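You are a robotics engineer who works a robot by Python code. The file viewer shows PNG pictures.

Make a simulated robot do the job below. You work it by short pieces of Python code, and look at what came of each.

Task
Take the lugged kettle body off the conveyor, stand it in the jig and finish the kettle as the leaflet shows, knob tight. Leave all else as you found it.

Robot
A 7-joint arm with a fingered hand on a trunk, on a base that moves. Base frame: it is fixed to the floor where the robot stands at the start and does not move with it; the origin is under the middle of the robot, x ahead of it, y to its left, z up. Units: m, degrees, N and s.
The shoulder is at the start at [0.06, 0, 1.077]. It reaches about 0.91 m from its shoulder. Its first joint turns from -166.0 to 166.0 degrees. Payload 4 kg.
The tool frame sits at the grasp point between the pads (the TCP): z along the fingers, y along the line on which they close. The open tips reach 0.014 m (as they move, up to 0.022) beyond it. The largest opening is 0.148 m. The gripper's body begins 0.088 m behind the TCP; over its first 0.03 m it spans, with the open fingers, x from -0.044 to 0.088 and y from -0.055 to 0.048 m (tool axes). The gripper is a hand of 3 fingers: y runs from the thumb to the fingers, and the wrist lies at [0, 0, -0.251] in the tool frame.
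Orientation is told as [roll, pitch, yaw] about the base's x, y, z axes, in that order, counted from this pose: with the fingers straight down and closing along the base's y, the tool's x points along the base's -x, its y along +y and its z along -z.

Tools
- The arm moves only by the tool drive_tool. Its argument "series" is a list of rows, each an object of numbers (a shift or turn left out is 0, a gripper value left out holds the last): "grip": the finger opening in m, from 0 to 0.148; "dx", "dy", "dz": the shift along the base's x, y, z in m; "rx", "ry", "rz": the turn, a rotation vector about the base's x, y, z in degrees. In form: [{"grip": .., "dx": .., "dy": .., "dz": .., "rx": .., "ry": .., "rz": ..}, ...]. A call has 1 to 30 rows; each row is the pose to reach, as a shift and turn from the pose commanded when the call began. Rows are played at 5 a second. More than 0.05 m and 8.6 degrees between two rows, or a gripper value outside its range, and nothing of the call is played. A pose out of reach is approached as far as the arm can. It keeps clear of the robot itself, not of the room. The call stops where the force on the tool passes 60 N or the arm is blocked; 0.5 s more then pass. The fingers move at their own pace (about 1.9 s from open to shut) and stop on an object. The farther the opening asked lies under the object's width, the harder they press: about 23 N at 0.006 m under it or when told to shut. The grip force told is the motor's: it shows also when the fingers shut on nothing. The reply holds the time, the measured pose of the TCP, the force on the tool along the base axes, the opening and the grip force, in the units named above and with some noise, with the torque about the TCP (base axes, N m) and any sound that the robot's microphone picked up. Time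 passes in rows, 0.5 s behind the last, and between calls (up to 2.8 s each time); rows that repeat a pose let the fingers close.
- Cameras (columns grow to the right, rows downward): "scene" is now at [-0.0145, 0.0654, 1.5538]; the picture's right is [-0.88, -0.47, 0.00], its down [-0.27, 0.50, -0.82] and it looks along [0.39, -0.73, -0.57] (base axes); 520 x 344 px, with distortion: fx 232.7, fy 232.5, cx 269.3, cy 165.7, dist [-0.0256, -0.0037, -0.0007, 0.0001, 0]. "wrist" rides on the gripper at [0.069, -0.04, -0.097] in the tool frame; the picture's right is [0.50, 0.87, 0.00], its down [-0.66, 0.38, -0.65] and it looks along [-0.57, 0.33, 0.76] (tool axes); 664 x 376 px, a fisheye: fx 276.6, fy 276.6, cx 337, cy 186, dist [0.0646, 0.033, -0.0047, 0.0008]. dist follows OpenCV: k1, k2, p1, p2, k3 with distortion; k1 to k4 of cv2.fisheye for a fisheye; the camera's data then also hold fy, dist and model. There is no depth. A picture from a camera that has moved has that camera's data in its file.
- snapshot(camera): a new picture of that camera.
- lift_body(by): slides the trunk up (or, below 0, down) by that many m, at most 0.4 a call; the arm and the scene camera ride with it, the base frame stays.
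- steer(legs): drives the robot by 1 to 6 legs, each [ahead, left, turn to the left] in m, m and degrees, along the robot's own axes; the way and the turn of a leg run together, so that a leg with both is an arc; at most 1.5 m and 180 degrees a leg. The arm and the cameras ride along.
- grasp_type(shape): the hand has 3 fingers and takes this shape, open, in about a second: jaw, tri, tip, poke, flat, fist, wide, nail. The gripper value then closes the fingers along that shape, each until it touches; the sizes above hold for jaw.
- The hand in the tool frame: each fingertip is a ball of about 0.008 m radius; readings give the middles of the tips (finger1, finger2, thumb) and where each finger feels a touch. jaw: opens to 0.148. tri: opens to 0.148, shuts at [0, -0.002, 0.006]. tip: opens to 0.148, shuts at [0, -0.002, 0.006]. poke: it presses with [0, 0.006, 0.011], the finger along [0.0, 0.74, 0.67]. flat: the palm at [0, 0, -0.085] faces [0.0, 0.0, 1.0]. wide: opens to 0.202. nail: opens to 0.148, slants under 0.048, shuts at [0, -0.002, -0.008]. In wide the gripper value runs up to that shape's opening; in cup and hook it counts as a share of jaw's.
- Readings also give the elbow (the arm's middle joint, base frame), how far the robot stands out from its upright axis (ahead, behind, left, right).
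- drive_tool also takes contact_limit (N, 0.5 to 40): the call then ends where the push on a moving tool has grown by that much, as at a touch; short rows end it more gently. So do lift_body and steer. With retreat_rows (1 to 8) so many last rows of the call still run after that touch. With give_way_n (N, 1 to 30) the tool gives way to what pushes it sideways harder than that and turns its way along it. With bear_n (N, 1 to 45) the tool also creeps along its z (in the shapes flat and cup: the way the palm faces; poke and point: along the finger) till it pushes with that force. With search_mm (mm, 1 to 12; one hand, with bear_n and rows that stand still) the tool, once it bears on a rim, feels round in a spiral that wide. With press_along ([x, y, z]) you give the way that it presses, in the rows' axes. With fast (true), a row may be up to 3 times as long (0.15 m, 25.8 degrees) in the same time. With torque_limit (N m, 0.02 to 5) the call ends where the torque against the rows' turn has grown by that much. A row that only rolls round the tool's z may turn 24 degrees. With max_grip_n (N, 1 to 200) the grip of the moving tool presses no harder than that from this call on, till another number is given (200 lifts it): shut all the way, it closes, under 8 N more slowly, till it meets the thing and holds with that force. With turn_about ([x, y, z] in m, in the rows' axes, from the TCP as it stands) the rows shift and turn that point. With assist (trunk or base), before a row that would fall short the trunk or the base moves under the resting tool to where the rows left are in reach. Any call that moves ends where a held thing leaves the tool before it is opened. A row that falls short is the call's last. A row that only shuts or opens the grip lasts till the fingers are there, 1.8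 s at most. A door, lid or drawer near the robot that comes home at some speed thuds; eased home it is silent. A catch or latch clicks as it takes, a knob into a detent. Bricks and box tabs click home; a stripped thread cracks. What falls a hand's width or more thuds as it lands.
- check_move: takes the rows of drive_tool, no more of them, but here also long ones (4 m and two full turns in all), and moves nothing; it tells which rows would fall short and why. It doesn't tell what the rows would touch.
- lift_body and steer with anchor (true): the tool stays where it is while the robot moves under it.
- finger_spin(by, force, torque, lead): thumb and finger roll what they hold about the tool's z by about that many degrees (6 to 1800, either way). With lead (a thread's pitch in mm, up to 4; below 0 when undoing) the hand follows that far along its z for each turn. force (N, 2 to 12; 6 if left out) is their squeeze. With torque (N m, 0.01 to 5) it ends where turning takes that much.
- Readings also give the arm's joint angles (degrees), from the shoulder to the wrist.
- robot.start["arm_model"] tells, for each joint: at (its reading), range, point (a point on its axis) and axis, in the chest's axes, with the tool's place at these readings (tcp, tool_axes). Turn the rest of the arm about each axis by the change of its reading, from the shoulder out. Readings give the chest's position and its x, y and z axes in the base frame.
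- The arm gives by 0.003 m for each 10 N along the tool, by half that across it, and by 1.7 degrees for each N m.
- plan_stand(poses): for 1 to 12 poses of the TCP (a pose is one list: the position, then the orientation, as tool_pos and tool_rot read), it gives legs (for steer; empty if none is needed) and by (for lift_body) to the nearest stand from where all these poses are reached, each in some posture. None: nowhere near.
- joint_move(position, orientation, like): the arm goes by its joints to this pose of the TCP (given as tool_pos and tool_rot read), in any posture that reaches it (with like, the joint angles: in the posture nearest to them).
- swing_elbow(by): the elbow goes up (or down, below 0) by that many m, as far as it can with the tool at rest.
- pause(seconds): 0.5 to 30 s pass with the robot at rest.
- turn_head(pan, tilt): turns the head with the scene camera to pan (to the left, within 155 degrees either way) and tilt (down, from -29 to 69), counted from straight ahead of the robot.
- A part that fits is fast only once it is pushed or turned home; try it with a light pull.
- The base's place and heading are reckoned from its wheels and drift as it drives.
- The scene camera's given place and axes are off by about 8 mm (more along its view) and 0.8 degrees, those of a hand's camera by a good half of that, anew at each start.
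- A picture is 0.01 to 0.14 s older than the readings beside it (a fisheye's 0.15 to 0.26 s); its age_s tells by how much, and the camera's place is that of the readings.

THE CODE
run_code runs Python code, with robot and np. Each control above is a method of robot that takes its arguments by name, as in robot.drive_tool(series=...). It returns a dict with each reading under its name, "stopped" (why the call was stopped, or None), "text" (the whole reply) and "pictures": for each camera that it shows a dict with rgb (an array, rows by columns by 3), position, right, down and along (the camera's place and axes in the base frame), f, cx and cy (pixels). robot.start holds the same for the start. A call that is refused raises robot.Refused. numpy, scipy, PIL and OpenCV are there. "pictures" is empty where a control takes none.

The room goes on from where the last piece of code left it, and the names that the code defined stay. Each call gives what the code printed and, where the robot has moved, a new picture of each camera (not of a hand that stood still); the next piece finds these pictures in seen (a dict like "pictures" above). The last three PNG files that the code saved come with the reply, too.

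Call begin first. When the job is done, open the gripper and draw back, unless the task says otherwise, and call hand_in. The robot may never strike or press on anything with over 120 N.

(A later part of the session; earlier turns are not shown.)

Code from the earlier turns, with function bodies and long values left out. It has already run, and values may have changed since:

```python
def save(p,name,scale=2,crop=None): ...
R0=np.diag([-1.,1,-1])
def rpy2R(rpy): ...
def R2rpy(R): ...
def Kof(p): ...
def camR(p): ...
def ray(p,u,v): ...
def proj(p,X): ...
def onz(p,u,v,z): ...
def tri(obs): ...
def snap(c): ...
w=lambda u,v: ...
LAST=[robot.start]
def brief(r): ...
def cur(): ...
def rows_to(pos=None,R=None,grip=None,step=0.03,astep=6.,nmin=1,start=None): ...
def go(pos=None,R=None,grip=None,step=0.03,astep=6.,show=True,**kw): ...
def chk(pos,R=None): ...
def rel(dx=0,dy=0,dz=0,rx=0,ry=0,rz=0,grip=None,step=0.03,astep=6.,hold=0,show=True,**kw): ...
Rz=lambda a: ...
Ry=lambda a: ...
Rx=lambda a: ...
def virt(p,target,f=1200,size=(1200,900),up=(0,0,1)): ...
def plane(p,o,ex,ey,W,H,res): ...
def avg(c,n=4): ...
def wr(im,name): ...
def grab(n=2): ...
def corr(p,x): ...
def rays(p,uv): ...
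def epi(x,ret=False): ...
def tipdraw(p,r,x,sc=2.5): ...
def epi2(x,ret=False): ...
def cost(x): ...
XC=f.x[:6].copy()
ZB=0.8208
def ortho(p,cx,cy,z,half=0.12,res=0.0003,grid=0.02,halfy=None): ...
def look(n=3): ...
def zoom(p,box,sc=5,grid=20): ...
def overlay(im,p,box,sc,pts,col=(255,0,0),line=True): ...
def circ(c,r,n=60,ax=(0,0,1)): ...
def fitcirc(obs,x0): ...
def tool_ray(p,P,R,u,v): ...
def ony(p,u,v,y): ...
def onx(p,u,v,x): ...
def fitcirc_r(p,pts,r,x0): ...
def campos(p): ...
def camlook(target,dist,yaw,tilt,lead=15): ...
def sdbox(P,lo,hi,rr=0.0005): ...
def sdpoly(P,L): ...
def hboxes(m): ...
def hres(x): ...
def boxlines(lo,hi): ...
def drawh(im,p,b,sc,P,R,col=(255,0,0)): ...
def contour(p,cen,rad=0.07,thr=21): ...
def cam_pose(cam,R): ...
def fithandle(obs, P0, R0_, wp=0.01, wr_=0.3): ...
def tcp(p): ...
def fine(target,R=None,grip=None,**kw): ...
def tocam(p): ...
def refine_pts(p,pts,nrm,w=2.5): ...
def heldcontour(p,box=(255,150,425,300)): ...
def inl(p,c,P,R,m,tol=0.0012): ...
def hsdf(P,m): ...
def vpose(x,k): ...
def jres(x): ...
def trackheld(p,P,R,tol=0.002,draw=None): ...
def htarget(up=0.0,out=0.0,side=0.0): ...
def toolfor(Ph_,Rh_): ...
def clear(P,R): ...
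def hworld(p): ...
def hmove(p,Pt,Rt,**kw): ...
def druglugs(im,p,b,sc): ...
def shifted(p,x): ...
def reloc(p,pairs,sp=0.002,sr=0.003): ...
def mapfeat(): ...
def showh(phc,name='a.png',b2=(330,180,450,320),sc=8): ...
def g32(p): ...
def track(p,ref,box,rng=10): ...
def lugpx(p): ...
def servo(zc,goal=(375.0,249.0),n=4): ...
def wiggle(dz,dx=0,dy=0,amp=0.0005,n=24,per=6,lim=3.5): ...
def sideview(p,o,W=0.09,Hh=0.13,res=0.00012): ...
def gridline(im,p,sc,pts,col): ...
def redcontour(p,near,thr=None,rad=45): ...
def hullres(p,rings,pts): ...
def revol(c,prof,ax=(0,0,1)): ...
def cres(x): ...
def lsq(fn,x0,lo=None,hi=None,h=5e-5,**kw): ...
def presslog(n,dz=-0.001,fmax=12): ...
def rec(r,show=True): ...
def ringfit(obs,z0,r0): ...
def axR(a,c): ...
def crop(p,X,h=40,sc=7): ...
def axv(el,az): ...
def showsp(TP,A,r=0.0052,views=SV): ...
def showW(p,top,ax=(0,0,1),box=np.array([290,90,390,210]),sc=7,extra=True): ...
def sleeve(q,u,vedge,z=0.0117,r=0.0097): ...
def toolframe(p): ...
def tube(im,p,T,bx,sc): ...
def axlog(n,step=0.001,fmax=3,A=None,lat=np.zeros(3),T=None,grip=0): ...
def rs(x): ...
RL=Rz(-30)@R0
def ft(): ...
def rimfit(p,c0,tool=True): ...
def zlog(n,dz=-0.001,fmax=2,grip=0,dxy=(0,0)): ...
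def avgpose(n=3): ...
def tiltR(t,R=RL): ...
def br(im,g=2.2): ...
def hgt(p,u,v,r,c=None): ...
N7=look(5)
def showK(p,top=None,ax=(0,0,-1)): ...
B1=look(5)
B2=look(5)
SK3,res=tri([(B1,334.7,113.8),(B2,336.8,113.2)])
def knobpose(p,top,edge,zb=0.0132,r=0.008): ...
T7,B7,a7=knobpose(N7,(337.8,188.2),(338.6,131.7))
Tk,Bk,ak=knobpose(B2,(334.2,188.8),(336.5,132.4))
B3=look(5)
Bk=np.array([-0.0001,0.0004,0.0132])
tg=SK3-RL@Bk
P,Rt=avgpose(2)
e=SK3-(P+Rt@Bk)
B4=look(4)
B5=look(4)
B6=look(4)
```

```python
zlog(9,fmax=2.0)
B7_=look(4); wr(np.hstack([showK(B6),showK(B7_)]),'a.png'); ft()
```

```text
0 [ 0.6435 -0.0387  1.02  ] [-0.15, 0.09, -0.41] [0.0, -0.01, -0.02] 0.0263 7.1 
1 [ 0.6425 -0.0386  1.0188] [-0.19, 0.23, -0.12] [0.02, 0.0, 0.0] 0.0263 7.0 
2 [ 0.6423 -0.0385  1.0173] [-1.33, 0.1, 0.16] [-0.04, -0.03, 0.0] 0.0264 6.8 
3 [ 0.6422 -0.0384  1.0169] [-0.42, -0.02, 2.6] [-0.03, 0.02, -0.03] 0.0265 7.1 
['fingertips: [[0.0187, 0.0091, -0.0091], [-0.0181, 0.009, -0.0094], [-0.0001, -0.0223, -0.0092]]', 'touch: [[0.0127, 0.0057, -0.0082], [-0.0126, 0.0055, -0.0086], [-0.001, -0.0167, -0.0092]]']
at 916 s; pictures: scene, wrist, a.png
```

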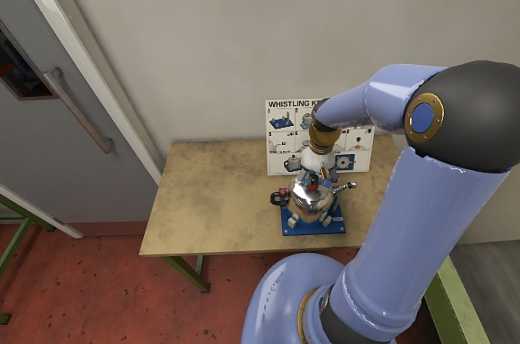

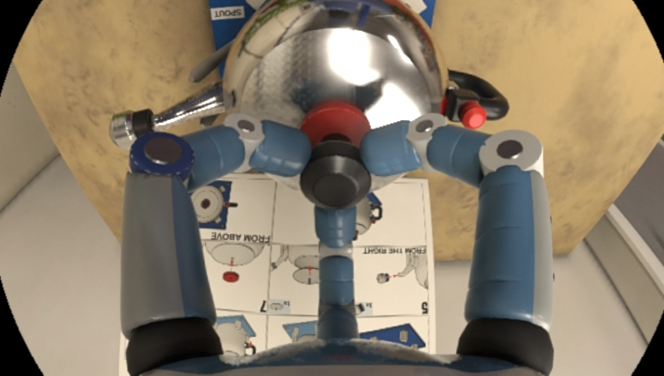

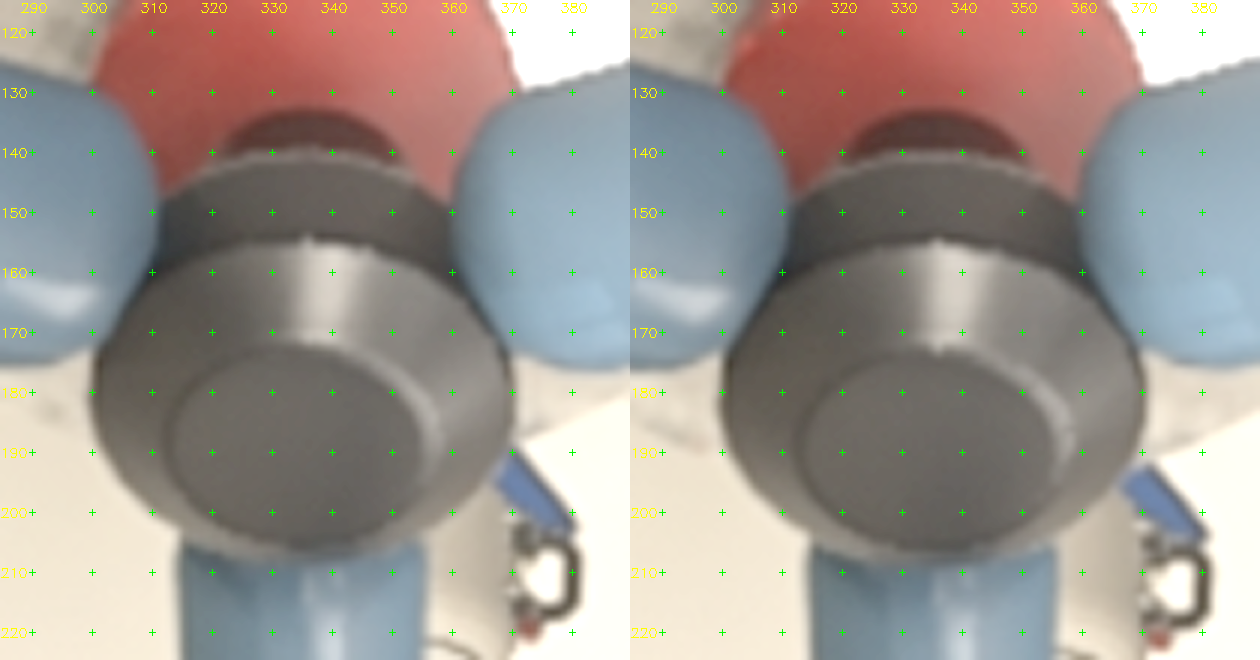

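```python
def turn(deg,tl=0.15,bear=2.5,**kw):
    r=rel(rz=deg,astep=10,grip=0,torque_limit=tl,bear_n=bear,show=False,**kw)
    p=corr(snap('wrist'),XC)
    print(r['tool_pos'],campos(p).round(4),r['tool_rot'],'F',r['force'],'M',r['moment'],r['finger_gap'],r['grasp_force'],'j7',r['joint angles'][6],r['stopped'] or '')
    return r
for k in range(4):
    r=turn(-45)
    if r['stopped']: break
print(r['text'])
B8=look(4); wr(np.hstack([showK(B7_),showK(B8)]),'a.png')
```

```text
[0.643, -0.0387, 1.0162] [ 0.6422 -0.04    1.0177] [0.2, -0.6, -74.8] F [1.6, 0.2, 1.0] M [0.0, 0.03, 0.06] 0.0266 6.4 j7 -10.8 
[0.6428, -0.0401, 1.0161] [ 0.6429 -0.0389  1.0166] [-0.1, -0.3, -119.8] F [-0.5, -1.8, 1.2] M [0.0, 0.01, 0.02] 0.0269 6.6 j7 31.2 
[0.6426, -0.0405, 1.0159] [ 0.6431 -0.039   1.0164] [0.0, -0.6, -164.8] F [-1.6, -1.9, 3.3] M [0.03, -0.03, 0.01] 0.0269 6.7 j7 73.9 
[0.6428, -0.0401, 1.0159] [ 0.6434 -0.039   1.0172] [0.2, -0.4, 150.1] F [-1.9, -1.5, 2.5] M [0.0, 0.02, 0.0] 0.0269 6.5 j7 116.3 
time: 921.6
tool_pos: [0.6428, -0.0401, 1.0159]
tool_rot: [0.2, -0.4, 150.1]
force: [-1.9, -1.5, 2.5]
moment: [0.0, 0.02, 0.0]
finger_gap: 0.0269
grasp_force: 6.5
shape: nail
fingertips: [[0.0187, 0.0091, -0.0091], [-0.018, 0.0099, -0.009], [-0.0005, -0.0208, -0.0094]]
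touch: [[0.0128, 0.007, -0.0093], [-0.0125, 0.0072, -0.009], [-0.0004, -0.0155, -0.0096]]
joint angles: [1.9, 13.5, -1.6, 121.5, 0.5, 45.5, 116.3]
elbow: [0.3918, -0.0239, 1.4709]
joints allow a turn about the tool's z of: [60.0, -350.0]
trunk travel left (down, up): [-0.586, 0.004]
robot x, y, heading: [0.2159, -0.02, 0.1]
stands out: [0.535, 0.343, 0.328, 0.328]
chest position: [0.2153, -0.0186, 1.1502]
chest axes: [[1.0, 0.0027, 0.0004], [-0.0027, 1.0, 0.0], [-0.0004, 0.0, 1.0]]
head pan, tilt: [-5.0, 52.1]
at 922 s; pictures: scene, wrist, a.png
```

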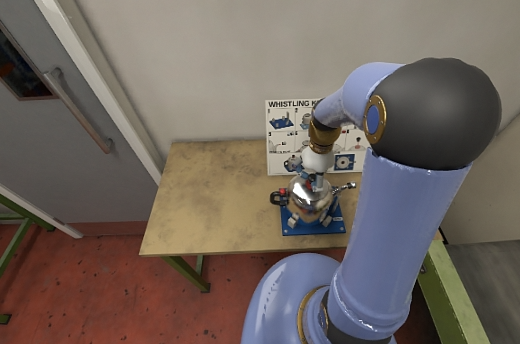

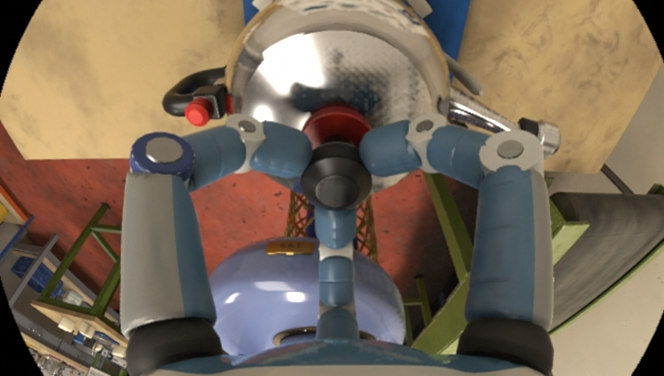

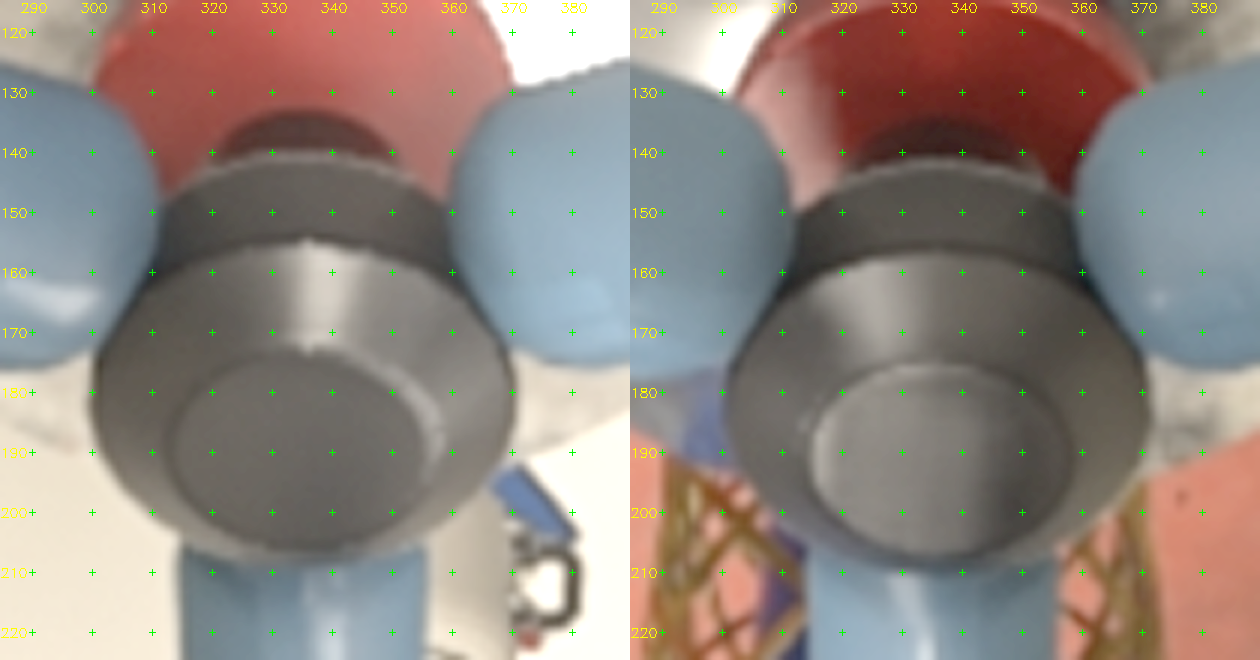

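```python
zlog(1,dz=0.0005,dxy=(-0.0005,-0.0004),fmax=30)
for k in range(5):
    zlog(1,dz=0.0008,fmax=30)
    if LAST[0]['mean force'][2]<-1.5: break
B9=look(3); wr(np.hstack([showK(B8),showK(B9)]),'a.png')
```

```text
0 [ 0.6423 -0.0398  1.0169] [-1.1, -0.95, 0.47] [0.04, -0.03, 0.01] 0.0269 6.7 
0 [ 0.6423 -0.0391  1.0175] [-0.52, -0.48, -1.64] [0.03, 0.01, 0.04] 0.0263 6.9
at 924 s; pictures: scene, wrist, a.png
```

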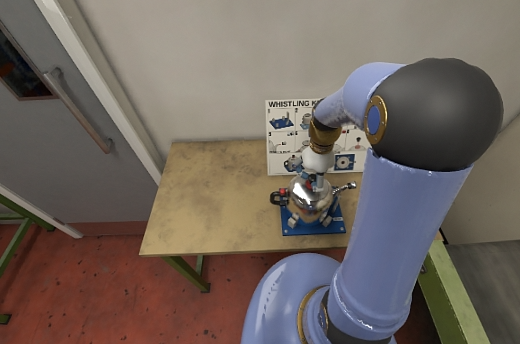

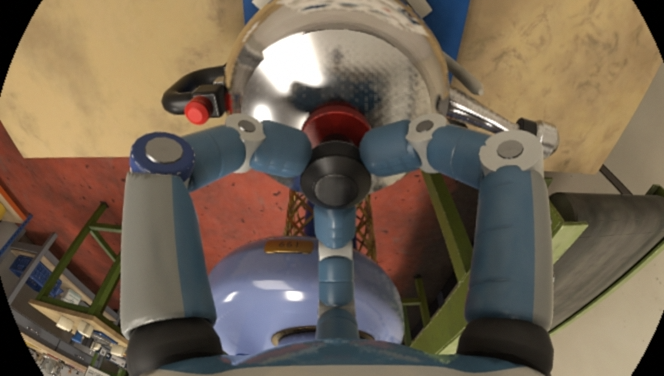

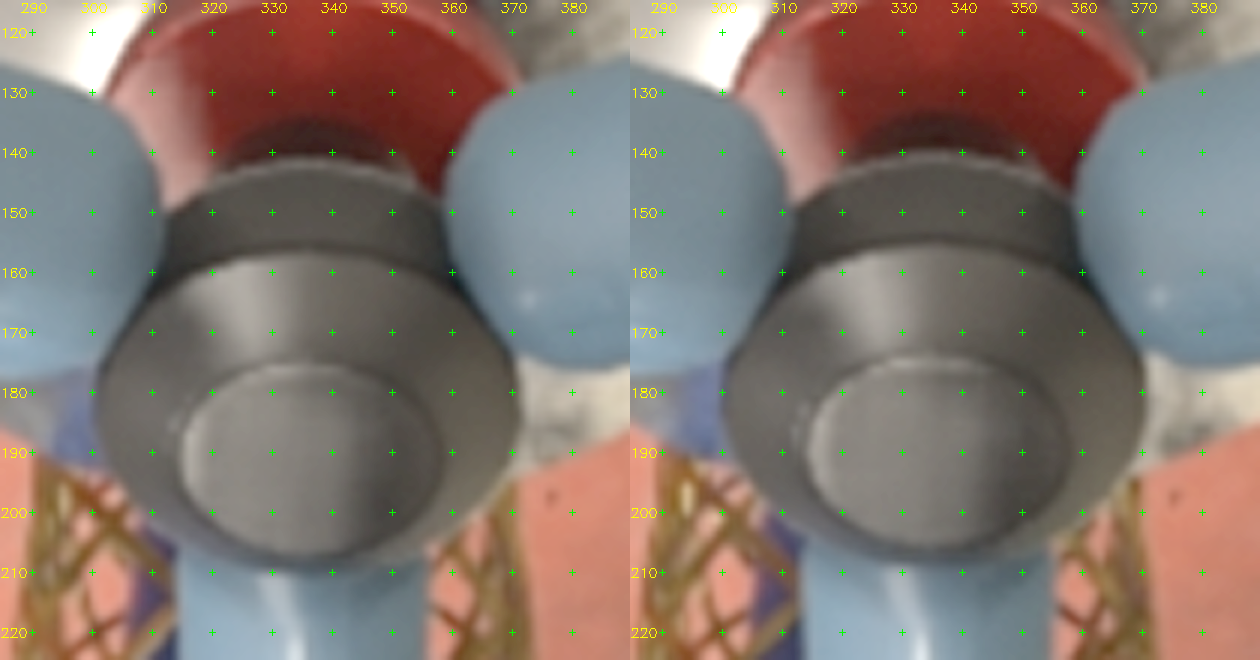

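```python
CX=np.array([0.6425,-0.0392])
def yawnow(): return LAST[0]['tool_rot'][2]
def regrip(z,back=230,force=8):
    rel(grip=0.044,hold=3,show=False)
    rel(rz=back,astep=20,show=False)
    fine([CX[0],CX[1],z],Rz(yawnow())@R0,hold=1,show=False)
    r=rel(grip=0,hold=7,max_grip_n=force,show=False)
    print('regrip',r['tool_pos'],r['tool_rot'],r['mean force'],r['finger_gap'],r['grasp_force'],r.get('touch'),'j7',r['joint angles'][6])
    return r
rel(dz=-0.0006,grip=0,show=False)
regrip(1.0162,back=230)
for k in range(5):
    r=turn(-46,bear=2)
    if r['stopped']: break
B10=look(3); wr(np.hstack([showK(B9),showK(B10)]),'a.png')
```

```text
regrip [0.6429, -0.0397, 1.0169] [-0.2, 0.0, 20.2] [-0.33, 0.72, 0.18] 0.0267 5.5 [[0.014, 0.0073, -0.0079], [-0.0129, 0.006, -0.008], [0.0002, -0.0143, -0.0085]] j7 -101.6
[0.644, -0.0394, 1.0149] [ 0.6436 -0.0404  1.0164] [0.0, -0.2, -25.7] F [0.1, -0.6, 2.8] M [0.04, 0.01, 0.02] 0.0267 8.0 j7 -58.7 
[0.6435, -0.0392, 1.0148] [ 0.6418 -0.0386  1.0161] [0.0, 0.1, -72.0] F [-1.0, -0.9, 3.2] M [0.01, 0.0, 0.04] 0.0262 7.4 j7 -15.9 
[0.6427, -0.0394, 1.016] [ 0.6416 -0.0405  1.0156] [0.0, 0.0, -117.9] F [-1.9, -0.2, 2.8] M [0.0, 0.0, -0.01] 0.0261 8.0 j7 27.7 
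[0.6424, -0.039, 1.0159] [ 0.6438 -0.0388  1.0154] [0.0, 0.0, -164.0] F [-3.7, -1.8, 2.3] M [0.02, -0.05, 0.02] 0.0266 7.9 j7 71.5 
[0.6422, -0.039, 1.0156] [ 0.6417 -0.0396  1.0153] [-0.2, 0.1, 149.8] F [-2.2, -0.4, 2.7] M [0.03, -0.06, 0.0] 0.0264 7.8 j7 115.1
at 941 s; pictures: scene, wrist, a.png
```

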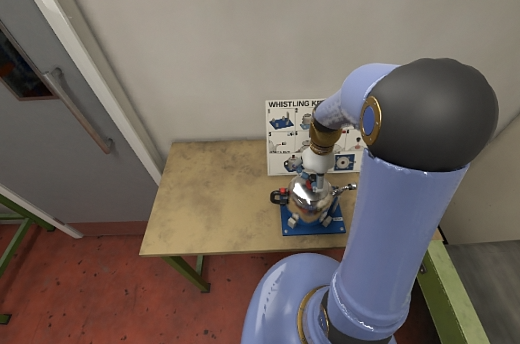

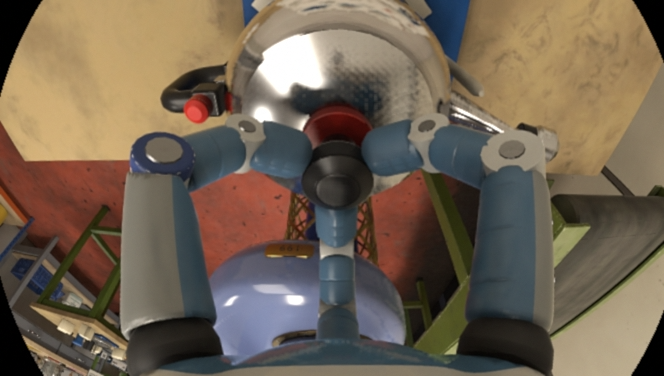

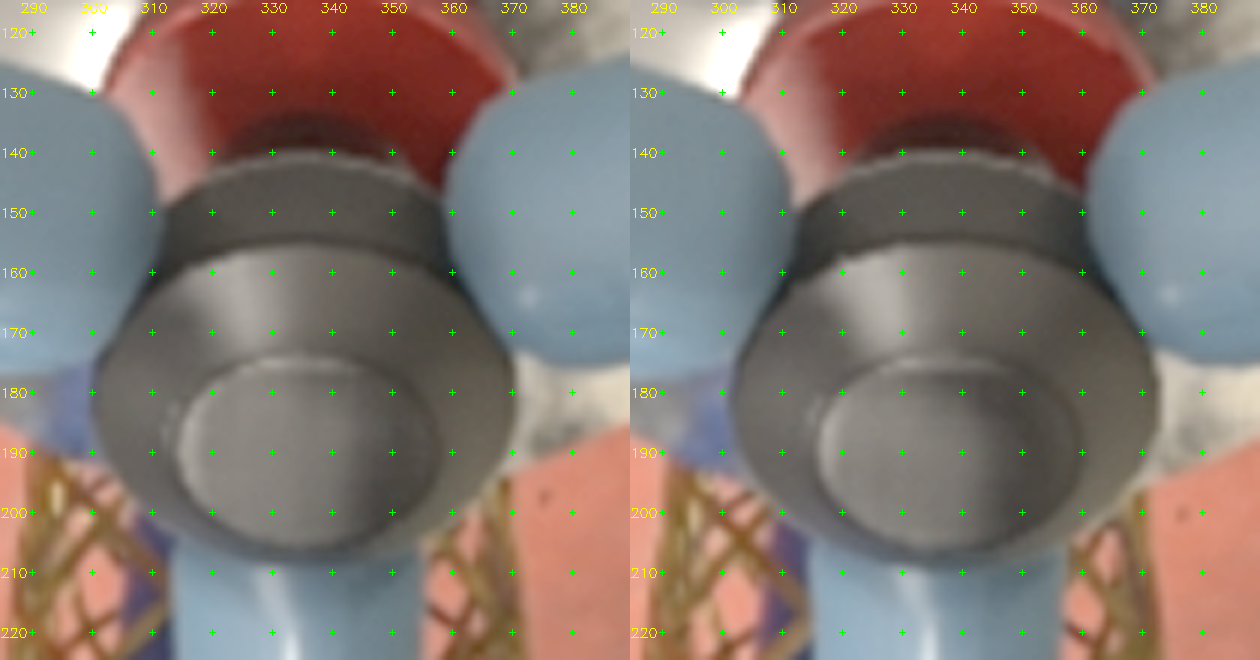

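```python
def relax(n=3,z=True):
    for i in range(n):
        F=np.array(rec(robot.pause(seconds=0.8),False)['mean force'])+[0,0,0.2]
        if not z: F[2]=0
        if np.linalg.norm(F)<0.7: break
        rel(*(F*[0.0003,0.0003,0.0004]),grip=0,show=False)
    print('relaxed',LAST[0]['tool_pos'],F.round(2))
relax()
rel(grip=0.044,hold=3,show=False); rel(rz=180,astep=20,show=False)
CX=np.array([0.6420,-0.0394])
fine([CX[0],CX[1],1.0152],RL,hold=1,show=False)
rel(grip=0,hold=7,max_grip_n=8); relax()
B11=look(4)
r=rec(robot.finger_spin(by=360,force=6,torque=0.1,lead=1.0),False); print(r['text'])
B12=look(4); wr(np.hstack([showK(B11),showK(B12)]),'a.png')
```

```text
relaxed [0.6425, -0.0395, 1.0149] [-0.97 -1.24  0.28]
tool_pos: [0.6427, -0.0377, 1.0142] | tool_rot: [0.0, -0.1, -29.9] | force: [0.7, 0.8, -0.5] | mean force: [0.19, 0.57, 0.12] | moment: [0.04, -0.03, 0.01] | finger_gap: 0.0266 | grasp_force: 8.4 | touch: [[0.013, 0.0071, -0.0083], [-0.0128, 0.0054, -0.008], [-0.0014, -0.0153, -0.0087]] | joint angles: [21.7, 14.2, 20.5, 122.3, -7.1, 44.4, -56.6] | joints allow a turn about the tool's z of: [240.0, -170.0]
relaxed [0.6428, -0.0383, 1.0141] [-0.31  0.04 -2.17]
time: 975.1
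tool_pos: [0.6405, -0.0405, 1.014]
tool_rot: [0.4, -0.3, 149.7]
force: [-0.3, 0.2, -0.2]
mean force: [-0.09, 0.03, -0.67]
moment: [0.03, -0.04, 0.03]
finger_gap: 0.0359
grasp_force: 0.0
shape: nail
fingertips: [[0.022, 0.0127, -0.008], [-0.0232, 0.0139, -0.0085], [0.0003, -0.0256, -0.0082]]
joint angles: [-7.5, 14.0, -12.1, 122.1, 4.0, 44.6, 113.3]
elbow: [0.3958, -0.011, 1.4682]
trunk travel left (down, up): [-0.587, 0.003]
robot x, y, heading: [0.2159, -0.02, 0.1]
stands out: [0.534, 0.343, 0.328, 0.328]
chest position: [0.2179, -0.0197, 1.1511]
chest axes: [[1.0, 0.0028, 0.0], [-0.0028, 1.0, -0.0001], [0.0, 0.0001, 1.0]]
head pan, tilt: [-5.0, 52.1]
fingers rolled: 360.0
strokes: 3
at 976 s; pictures: scene, wrist, a.png
```

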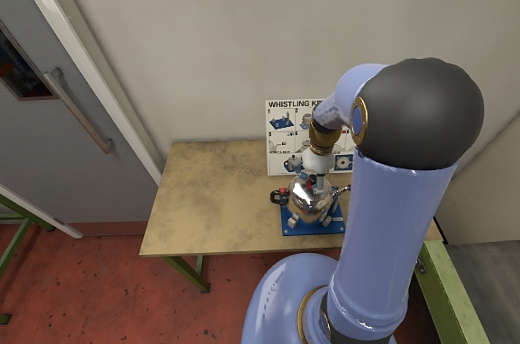

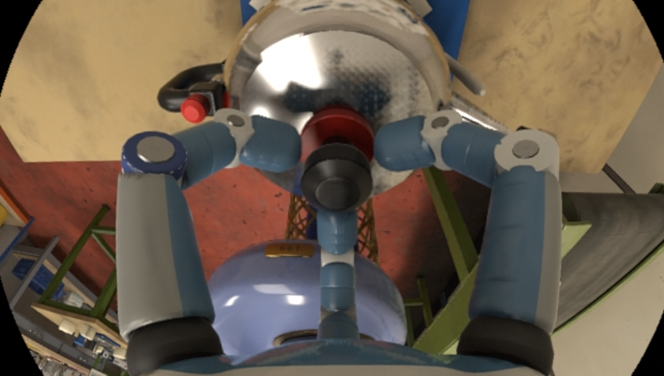

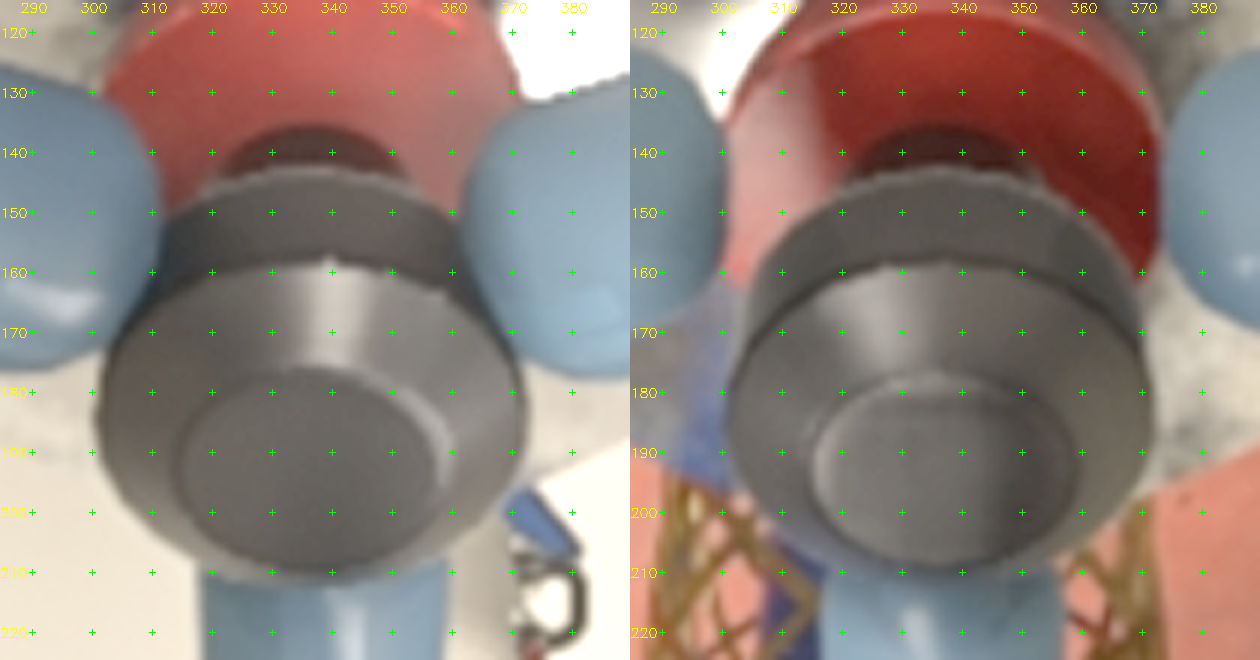

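```python
rel(grip=0.046,hold=2,show=False)
rel(dz=0.035,step=0.01,contact_limit=3,show=False)
rel(rz=90,astep=15,show=False)
RV=axR([0.0,0.62,-0.785],[0,-1,0])   # camera low on the spout side... 
RV=axR([0.0,-0.62,-0.785],[0,1,0])
print(LAST[0]['joint angles'])
PV=np.array([0.642,0.005,1.035])
chk(PV,RV)
go([0.642,0.0,1.06],RV,astep=8)
go(PV,RV,contact_limit=3)
V1=look(6)
im,box=crop(V1,[0.642,-0.0395,1.01],45,9); wr(im[::-1,::-1].copy(),'a.png'); print(V1['position'])
```

```text
[0.7, 9.7, -2.5, 120.0, 0.1, 50.3, 27.0]
every row is in reach
fingertips at the last pose, as now bent (base frame): [[0.669, 0.021, 1.032], [0.642, -0.016, 1.061], [0.615, 0.021, 1.032]]
tool_pos: [0.6423, -0.0012, 1.0602] | tool_rot: [21.7, -32.2, -126.7] | force: [-0.8, 0.1, 0.1] | moment: [0.0, 0.02, -0.02] | finger_gap: 0.0474 | grasp_force: 0.0 | joint angles: [-25.2, 19.6, -0.1, 114.6, -36.8, 69.1, 76.4] | joints allow a turn about the tool's z of: [100.0, -260.0]
tool_pos: [0.6422, 0.005, 1.0344] | tool_rot: [21.7, -32.4, -126.7] | force: [0.1, 0.0, 0.6] | moment: [0.02, 0.0, -0.03] | finger_gap: 0.0474 | grasp_force: 0.1 | joint angles: [-25.9, 22.7, 0.0, 115.3, -37.4, 66.3, 79.2] | joints allow a turn about the tool's z of: [100.0, -280.0]
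[0.64346875 0.12366456 1.07147038]
at 984 s; pictures: scene, wrist, a.png
```

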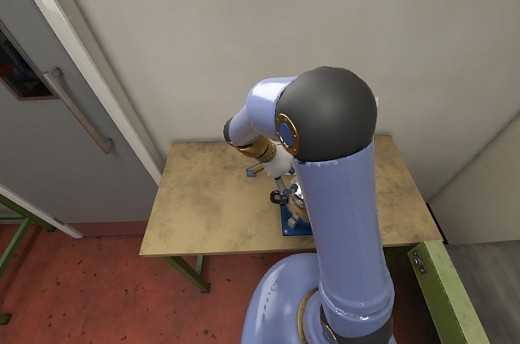

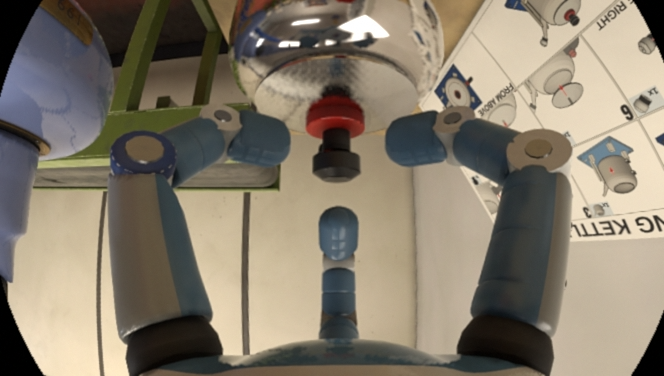

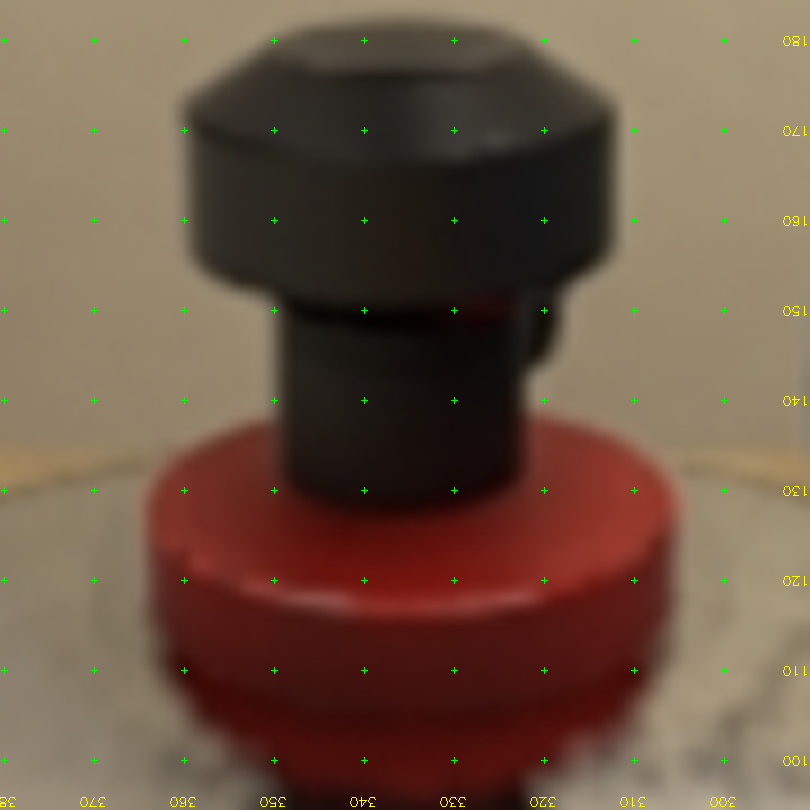

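```python
Kx=np.array([0.6415,-0.0398])
def gapest(p,vw,vs,vh,u=336):
    a=hgt(p,u,vw,0.0187,Kx)+ZB; b=hgt(p,u,vs,0.0083,Kx)+ZB; c=hgt(p,u,vh,0.0147,Kx)+ZB
    print('washer top %.4f stem bottom %.4f head upper edge %.4f'%(a,b,c))
gapest(V1,117.3,127.3,166.5)
go([0.642,0.0,1.065],RV,show=False)
go([0.6415,-0.0398,1.06],Rz(-100)@R0,astep=8,show=False)
go([0.6415,-0.0398,1.045],RL,astep=12,show=False)
B13=look(4); print(onz(B13,336,150,1.033))
im,box=crop(B13,[0.6415,-0.0398,1.025],45,8); wr(br(im),'a.png')
```

```text
washer top 1.0029 stem bottom 1.0047 head upper edge 1.0311
Traceback (most recent call last):
  File "code152", line 8, in <module>
    go([0.6415,-0.0398,1.045],RL,astep=12,show=False)
    ~~^^^^^^^^^^^^^^^^^^^^^^^^^^^^^^^^^^^^^^^^^^^^^^^
  File "code4", line 27, in go
    r=rec(robot.drive_tool(series=rows[:30],**kw),False)
          ~~~~~~~~~~~~~~~~^^^^^^^^^^^^^^^^^^^^^^^
Refused: row 1 steps farther than a row can; nothing moved
at 986 s; pictures: scene, wrist
```

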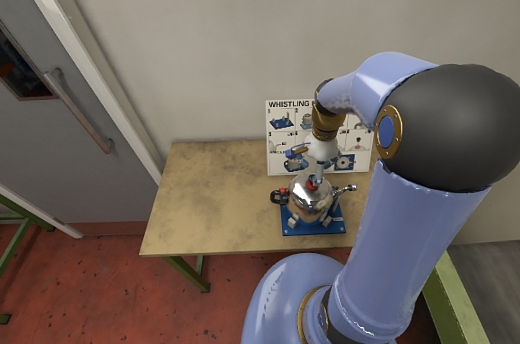

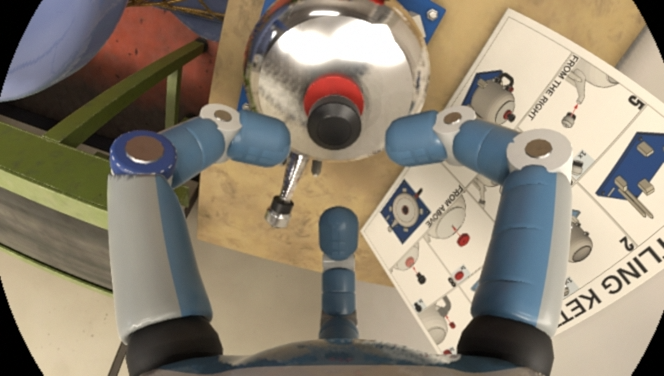

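```python
B13=look(4)
go([0.6415,-0.0398,1.045],RL,astep=8,show=False)
B14=look(4)
wr(np.hstack([br(crop(B,[0.6415,-0.0398,1.028],36,8)[0]) for B in (B13,B14)]),'a.png')
```

```text
at 989 s; pictures: scene, wrist, a.png
```

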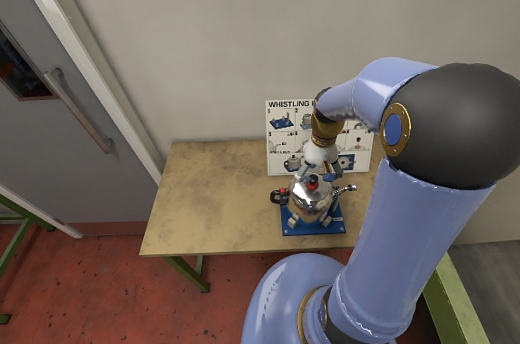

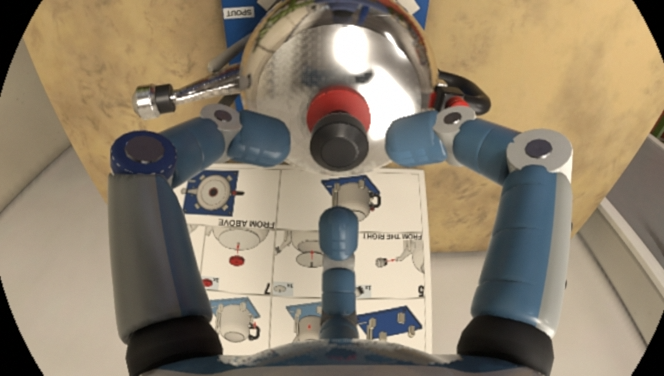

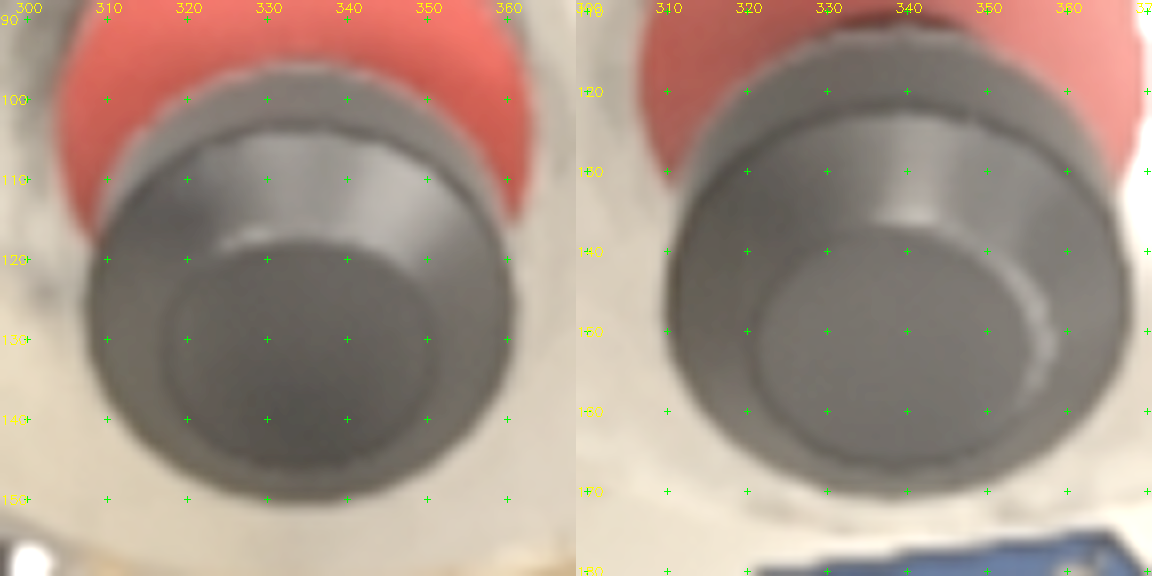

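```python
KH,res=tri([(B13,334.1,131.8),(B14,338.9,151.9)]); print(KH,res)
CX=KH[:2].copy()
go([CX[0],CX[1],1.02],RL,step=0.008,contact_limit=2.5,show=False)
fine([CX[0],CX[1],1.0143],RL,hold=1,contact_limit=2.5,show=False)
rel(grip=0,hold=7,max_grip_n=8)
r=rec(robot.finger_spin(by=1080,force=7,torque=0.1,lead=1.0),False); print(r['text'])
B15=look(4); wr(np.hstack([showK(B12),showK(B15)]),'a.png')
```

```text
[ 0.6412 -0.0388  1.0367] [0.0013, 0.0013]
tool_pos: [0.641, -0.0381, 1.0163] | tool_rot: [0.1, 0.0, -30.1] | force: [1.5, 0.4, -0.2] | mean force: [0.8, 0.5, 0.3] | moment: [-0.01, -0.04, -0.01] | finger_gap: 0.0264 | grasp_force: 5.6 | touch: [[0.0133, 0.0073, -0.0075], [-0.0131, 0.0074, -0.0078], [-0.0014, -0.0148, -0.0091]] | joint angles: [8.3, 13.3, 5.5, 122.3, -1.7, 44.5, -61.5] | joints allow a turn about the tool's z of: [290.0, -120.0]
time: 1041.6
tool_pos: [0.6412, -0.0393, 1.0113]
tool_rot: [-0.4, -0.6, -128.3]
force: [0.3, 0.7, -0.1]
mean force: [0.14, 0.01, 0.09]
moment: [0.0, 0.0, 0.03]
finger_gap: 0.036
grasp_force: 0.0
shape: nail
fingertips: [[0.0231, 0.0123, -0.0079], [-0.0222, 0.0121, -0.0086], [0.0, -0.0262, -0.0084]]
joint angles: [-20.7, 15.6, -27.0, 121.9, 9.6, 45.2, 26.1]
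elbow: [0.3971, 0.0088, 1.468]
trunk travel left (down, up): [-0.587, 0.003]
robot x, y, heading: [0.2159, -0.02, 0.1]
stands out: [0.5, 0.343, 0.328, 0.328]
chest position: [0.2179, -0.0197, 1.1511]
chest axes: [[1.0, 0.0028, 0.0], [-0.0028, 1.0, -0.0001], [0.0, 0.0001, 1.0]]
head pan, tilt: [-5.0, 52.1]
fingers rolled: 690.0
strokes: 6
stopped: the twist at the wrist rose to the torque asked for
at 1042 s; pictures: scene, wrist, a.png
```

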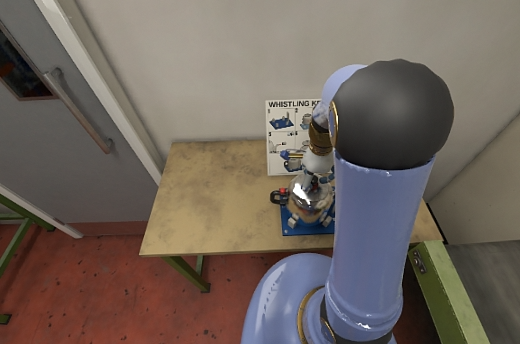

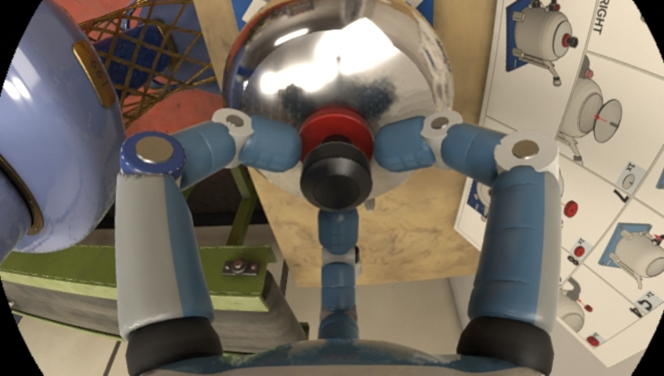

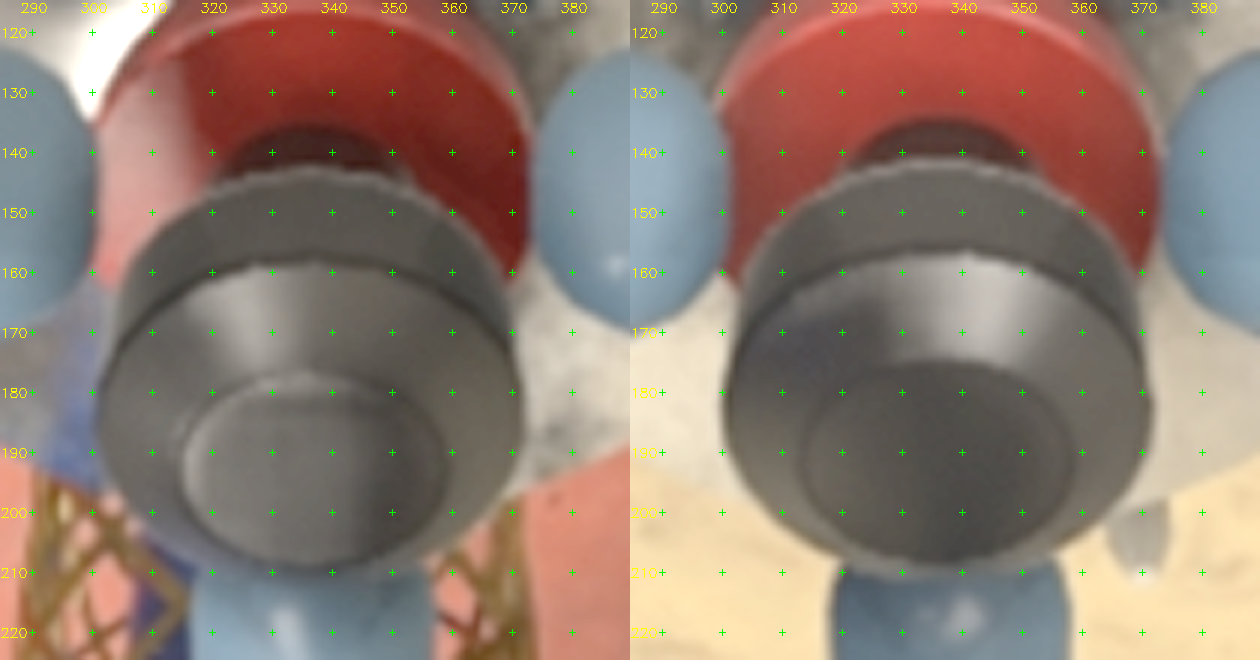

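```python
def mom(n=3):
    Ms=[];Fs=[]
    for i in range(n):
        r=rec(robot.pause(seconds=0.5),False); Ms.append(r['moment']); Fs.append(r['mean force'])
    return np.mean(Ms,0),np.mean(Fs,0)
rel(grip=0.044,hold=2,show=False); rel(rz=60,astep=15,show=False)
M0,F0=mom(4); print('zero',M0.round(3),F0.round(2))
rel(grip=0,hold=8,max_grip_n=16); relax(2)
T0=look(3)
for k in range(12):
    r=rel(rz=-3,grip=0,hold=1,show=False); M,F=mom(3)
    print(k,r['tool_rot'][2],'Mz %.3f'%(M[2]-M0[2]),F.round(1),LAST[0]['finger_gap'],LAST[0]['grasp_force'],r['stopped'] or '')
    if M[2]-M0[2]>0.25: break
T1=look(3); ft()
wr(np.vstack([T0['rgb'],T1['rgb']]),'a.png')
```

```text
zero [ 0.008 -0.002  0.002] [ 0.06 -0.01  0.1 ]
tool_pos: [0.6425, -0.0391, 1.0112] | tool_rot: [-0.2, -0.5, -68.1] | force: [1.0, 0.3, 0.5] | mean force: [0.74, 0.49, 0.08] | moment: [-0.02, 0.02, -0.02] | finger_gap: 0.0255 | grasp_force: 16.1 | touch: [[0.0147, 0.0073, -0.0092], [-0.0126, 0.0072, -0.0091], [0.0006, -0.0159, -0.0089]] | joint angles: [-11.2, 14.3, -15.8, 122.5, 4.7, 43.9, -29.1] | joints allow a turn about the tool's z of: [250.0, -150.0]
relaxed [0.6421, -0.0397, 1.0124] [0.29 0.22 0.63]
0 -71.2 Mz 0.014 [-0.   0.2 -0.4] 0.025 15.9 
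1 -73.9 Mz 0.077 [ 0.7  0.3 -0.2] 0.025 15.6 
2 -77.0 Mz 0.147 [ 0.8  0.2 -0.3] 0.025 16.3 
3 -80.0 Mz 0.178 [ 1.2 -0.  -0.1] 0.025 16.1 
4 -82.9 Mz 0.138 [ 1.5 -0.2  0.1] 0.025 16.1 
5 -85.7 Mz 0.128 [ 1.3 -0.2 -0.4] 0.025 15.4 
6 -88.8 Mz 0.161 [ 1.1  0.1 -0.9] 0.0249 15.6 
7 -92.0 Mz 0.134 [ 1.9  0.3 -0.1] 0.0251 16.1 
8 -95.0 Mz 0.164 [ 1.4  0.2 -0.3] 0.0247 16.5 
9 -97.9 Mz 0.151 [ 1.   0.3 -0.3] 0.0247 16.5 
10 -100.9 Mz 0.158 [ 0.9  0.2 -0.3] 0.0247 16.0 
11 -103.9 Mz 0.174 [ 1.3  0.1 -0.8] 0.0247 16.3 
['fingertips: [[0.0168, 0.0094, -0.0086], [-0.0153, 0.0093, -0.0092], [-0.0003, -0.0209, -0.0089]]', 'touch: [[0.0126, 0.0072, -0.0085], [-0.0111, 0.0068, -0.0083], [0.0016, -0.0162, -0.009]]']
at 1079 s; pictures: scene, wrist, a.png
```

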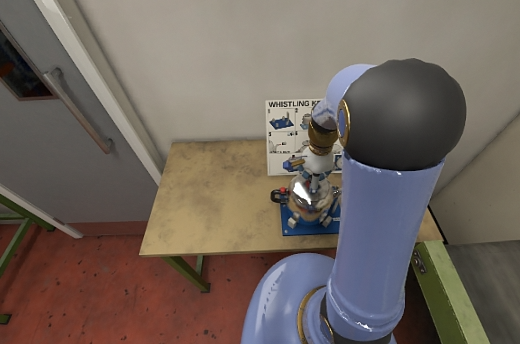

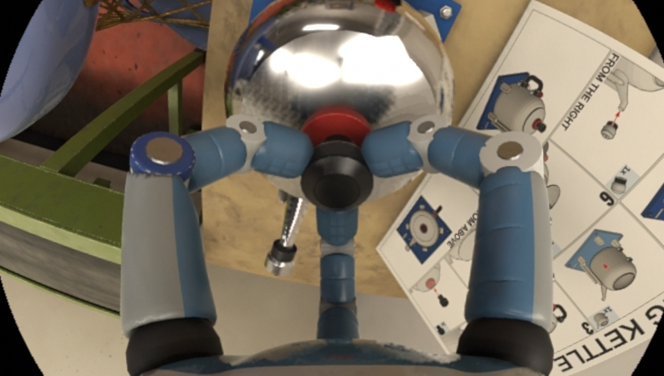

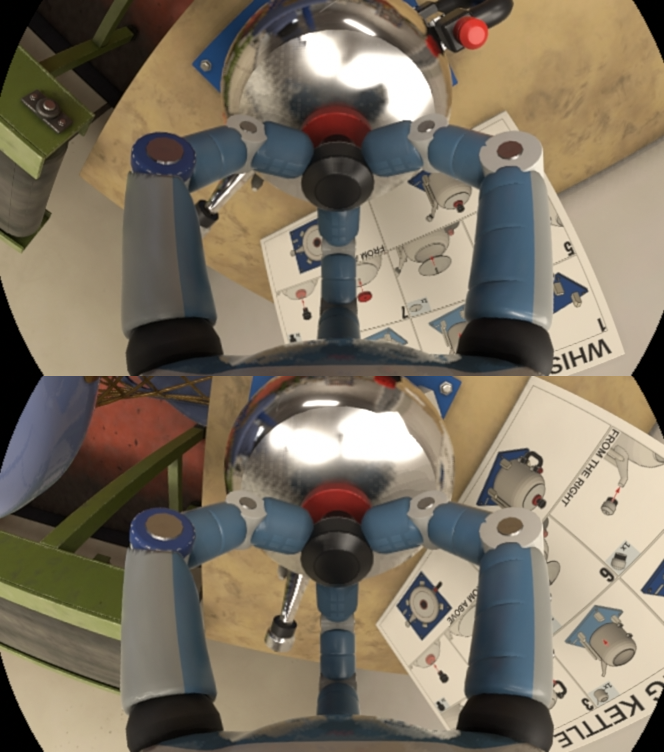

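```python
rel(rz=5,grip=0,hold=1,show=False)
rel(grip=0.044,hold=3,show=False); rel(rz=40,astep=15,show=False)
fine([0.6421,-0.0397,1.0122],Rz(yawnow())@R0,hold=1,show=False)
rel(grip=0,hold=8,max_grip_n=200); relax(2)
T2_=look(3)
for k in range(9):
    r=rel(rz=-3,grip=0,hold=1,show=False); M,F=mom(3)
    print(k,r['tool_rot'][2],'Mz %.3f'%(M[2]-M0[2]),F.round(1),LAST[0]['finger_gap'],LAST[0]['grasp_force'],r['stopped'] or '')
    if M[2]-M0[2]>0.33: break
T3=look(3); ft()
wr(np.hstack([ortho(T,0.642,-0.0395,0.989,0.06,0.0002,0) for T in (T0,T3)]),'a.png')
```

```text
tool_pos: [0.6427, -0.0395, 1.0122] | tool_rot: [-0.1, 0.3, -59.2] | force: [-0.9, 0.8, 0.2] | mean force: [0.25, 0.39, 0.0] | moment: [-0.04, 0.02, -0.04] | finger_gap: 0.0263 | grasp_force: 16.3 | touch: [[0.0096, 0.0063, -0.0097], [-0.0147, 0.0086, -0.009], [-0.0011, -0.016, -0.0095]] | joint angles: [-8.1, 14.2, -13.0, 122.2, 4.8, 44.4, -38.6] | joints allow a turn about the tool's z of: [260.0, -140.0]
relaxed [0.6427, -0.0395, 1.0122] [0.08 0.38 0.16]
0 -62.0 Mz 0.041 [-0.2 -0.4 -0.1] 0.0256 16.0 
1 -64.9 Mz 0.131 [ 0.7 -0.1 -0.1] 0.0252 22.7 
2 -67.8 Mz 0.158 [ 1.1 -0.4 -0.1] 0.025 22.7 
3 -70.7 Mz 0.174 [ 1.7 -0.4  0. ] 0.0249 22.8 
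4 -74.0 Mz 0.168 [ 2.2 -0.2 -0.1] 0.0249 23.1 
5 -76.9 Mz 0.191 [ 1.  -0.3 -2.5] 0.0248 22.7 
6 -79.8 Mz 0.188 [ 1.3  0.1 -3. ] 0.0248 23.5 
7 -82.8 Mz 0.174 [ 2.3 -0.  -0.3] 0.0248 23.2 
8 -85.7 Mz 0.168 [ 1.4 -0.6 -2.3] 0.0247 23.1 
['fingertips: [[0.0142, 0.0085, -0.0086], [-0.0193, 0.0119, -0.0088], [-0.0003, -0.0191, -0.0086]]', 'touch: [[0.0095, 0.0055, -0.0096], [-0.0163, 0.0078, -0.0087], [-0.0005, -0.0157, -0.0099]]']
at 1108 s; pictures: scene, wrist, a.png
```

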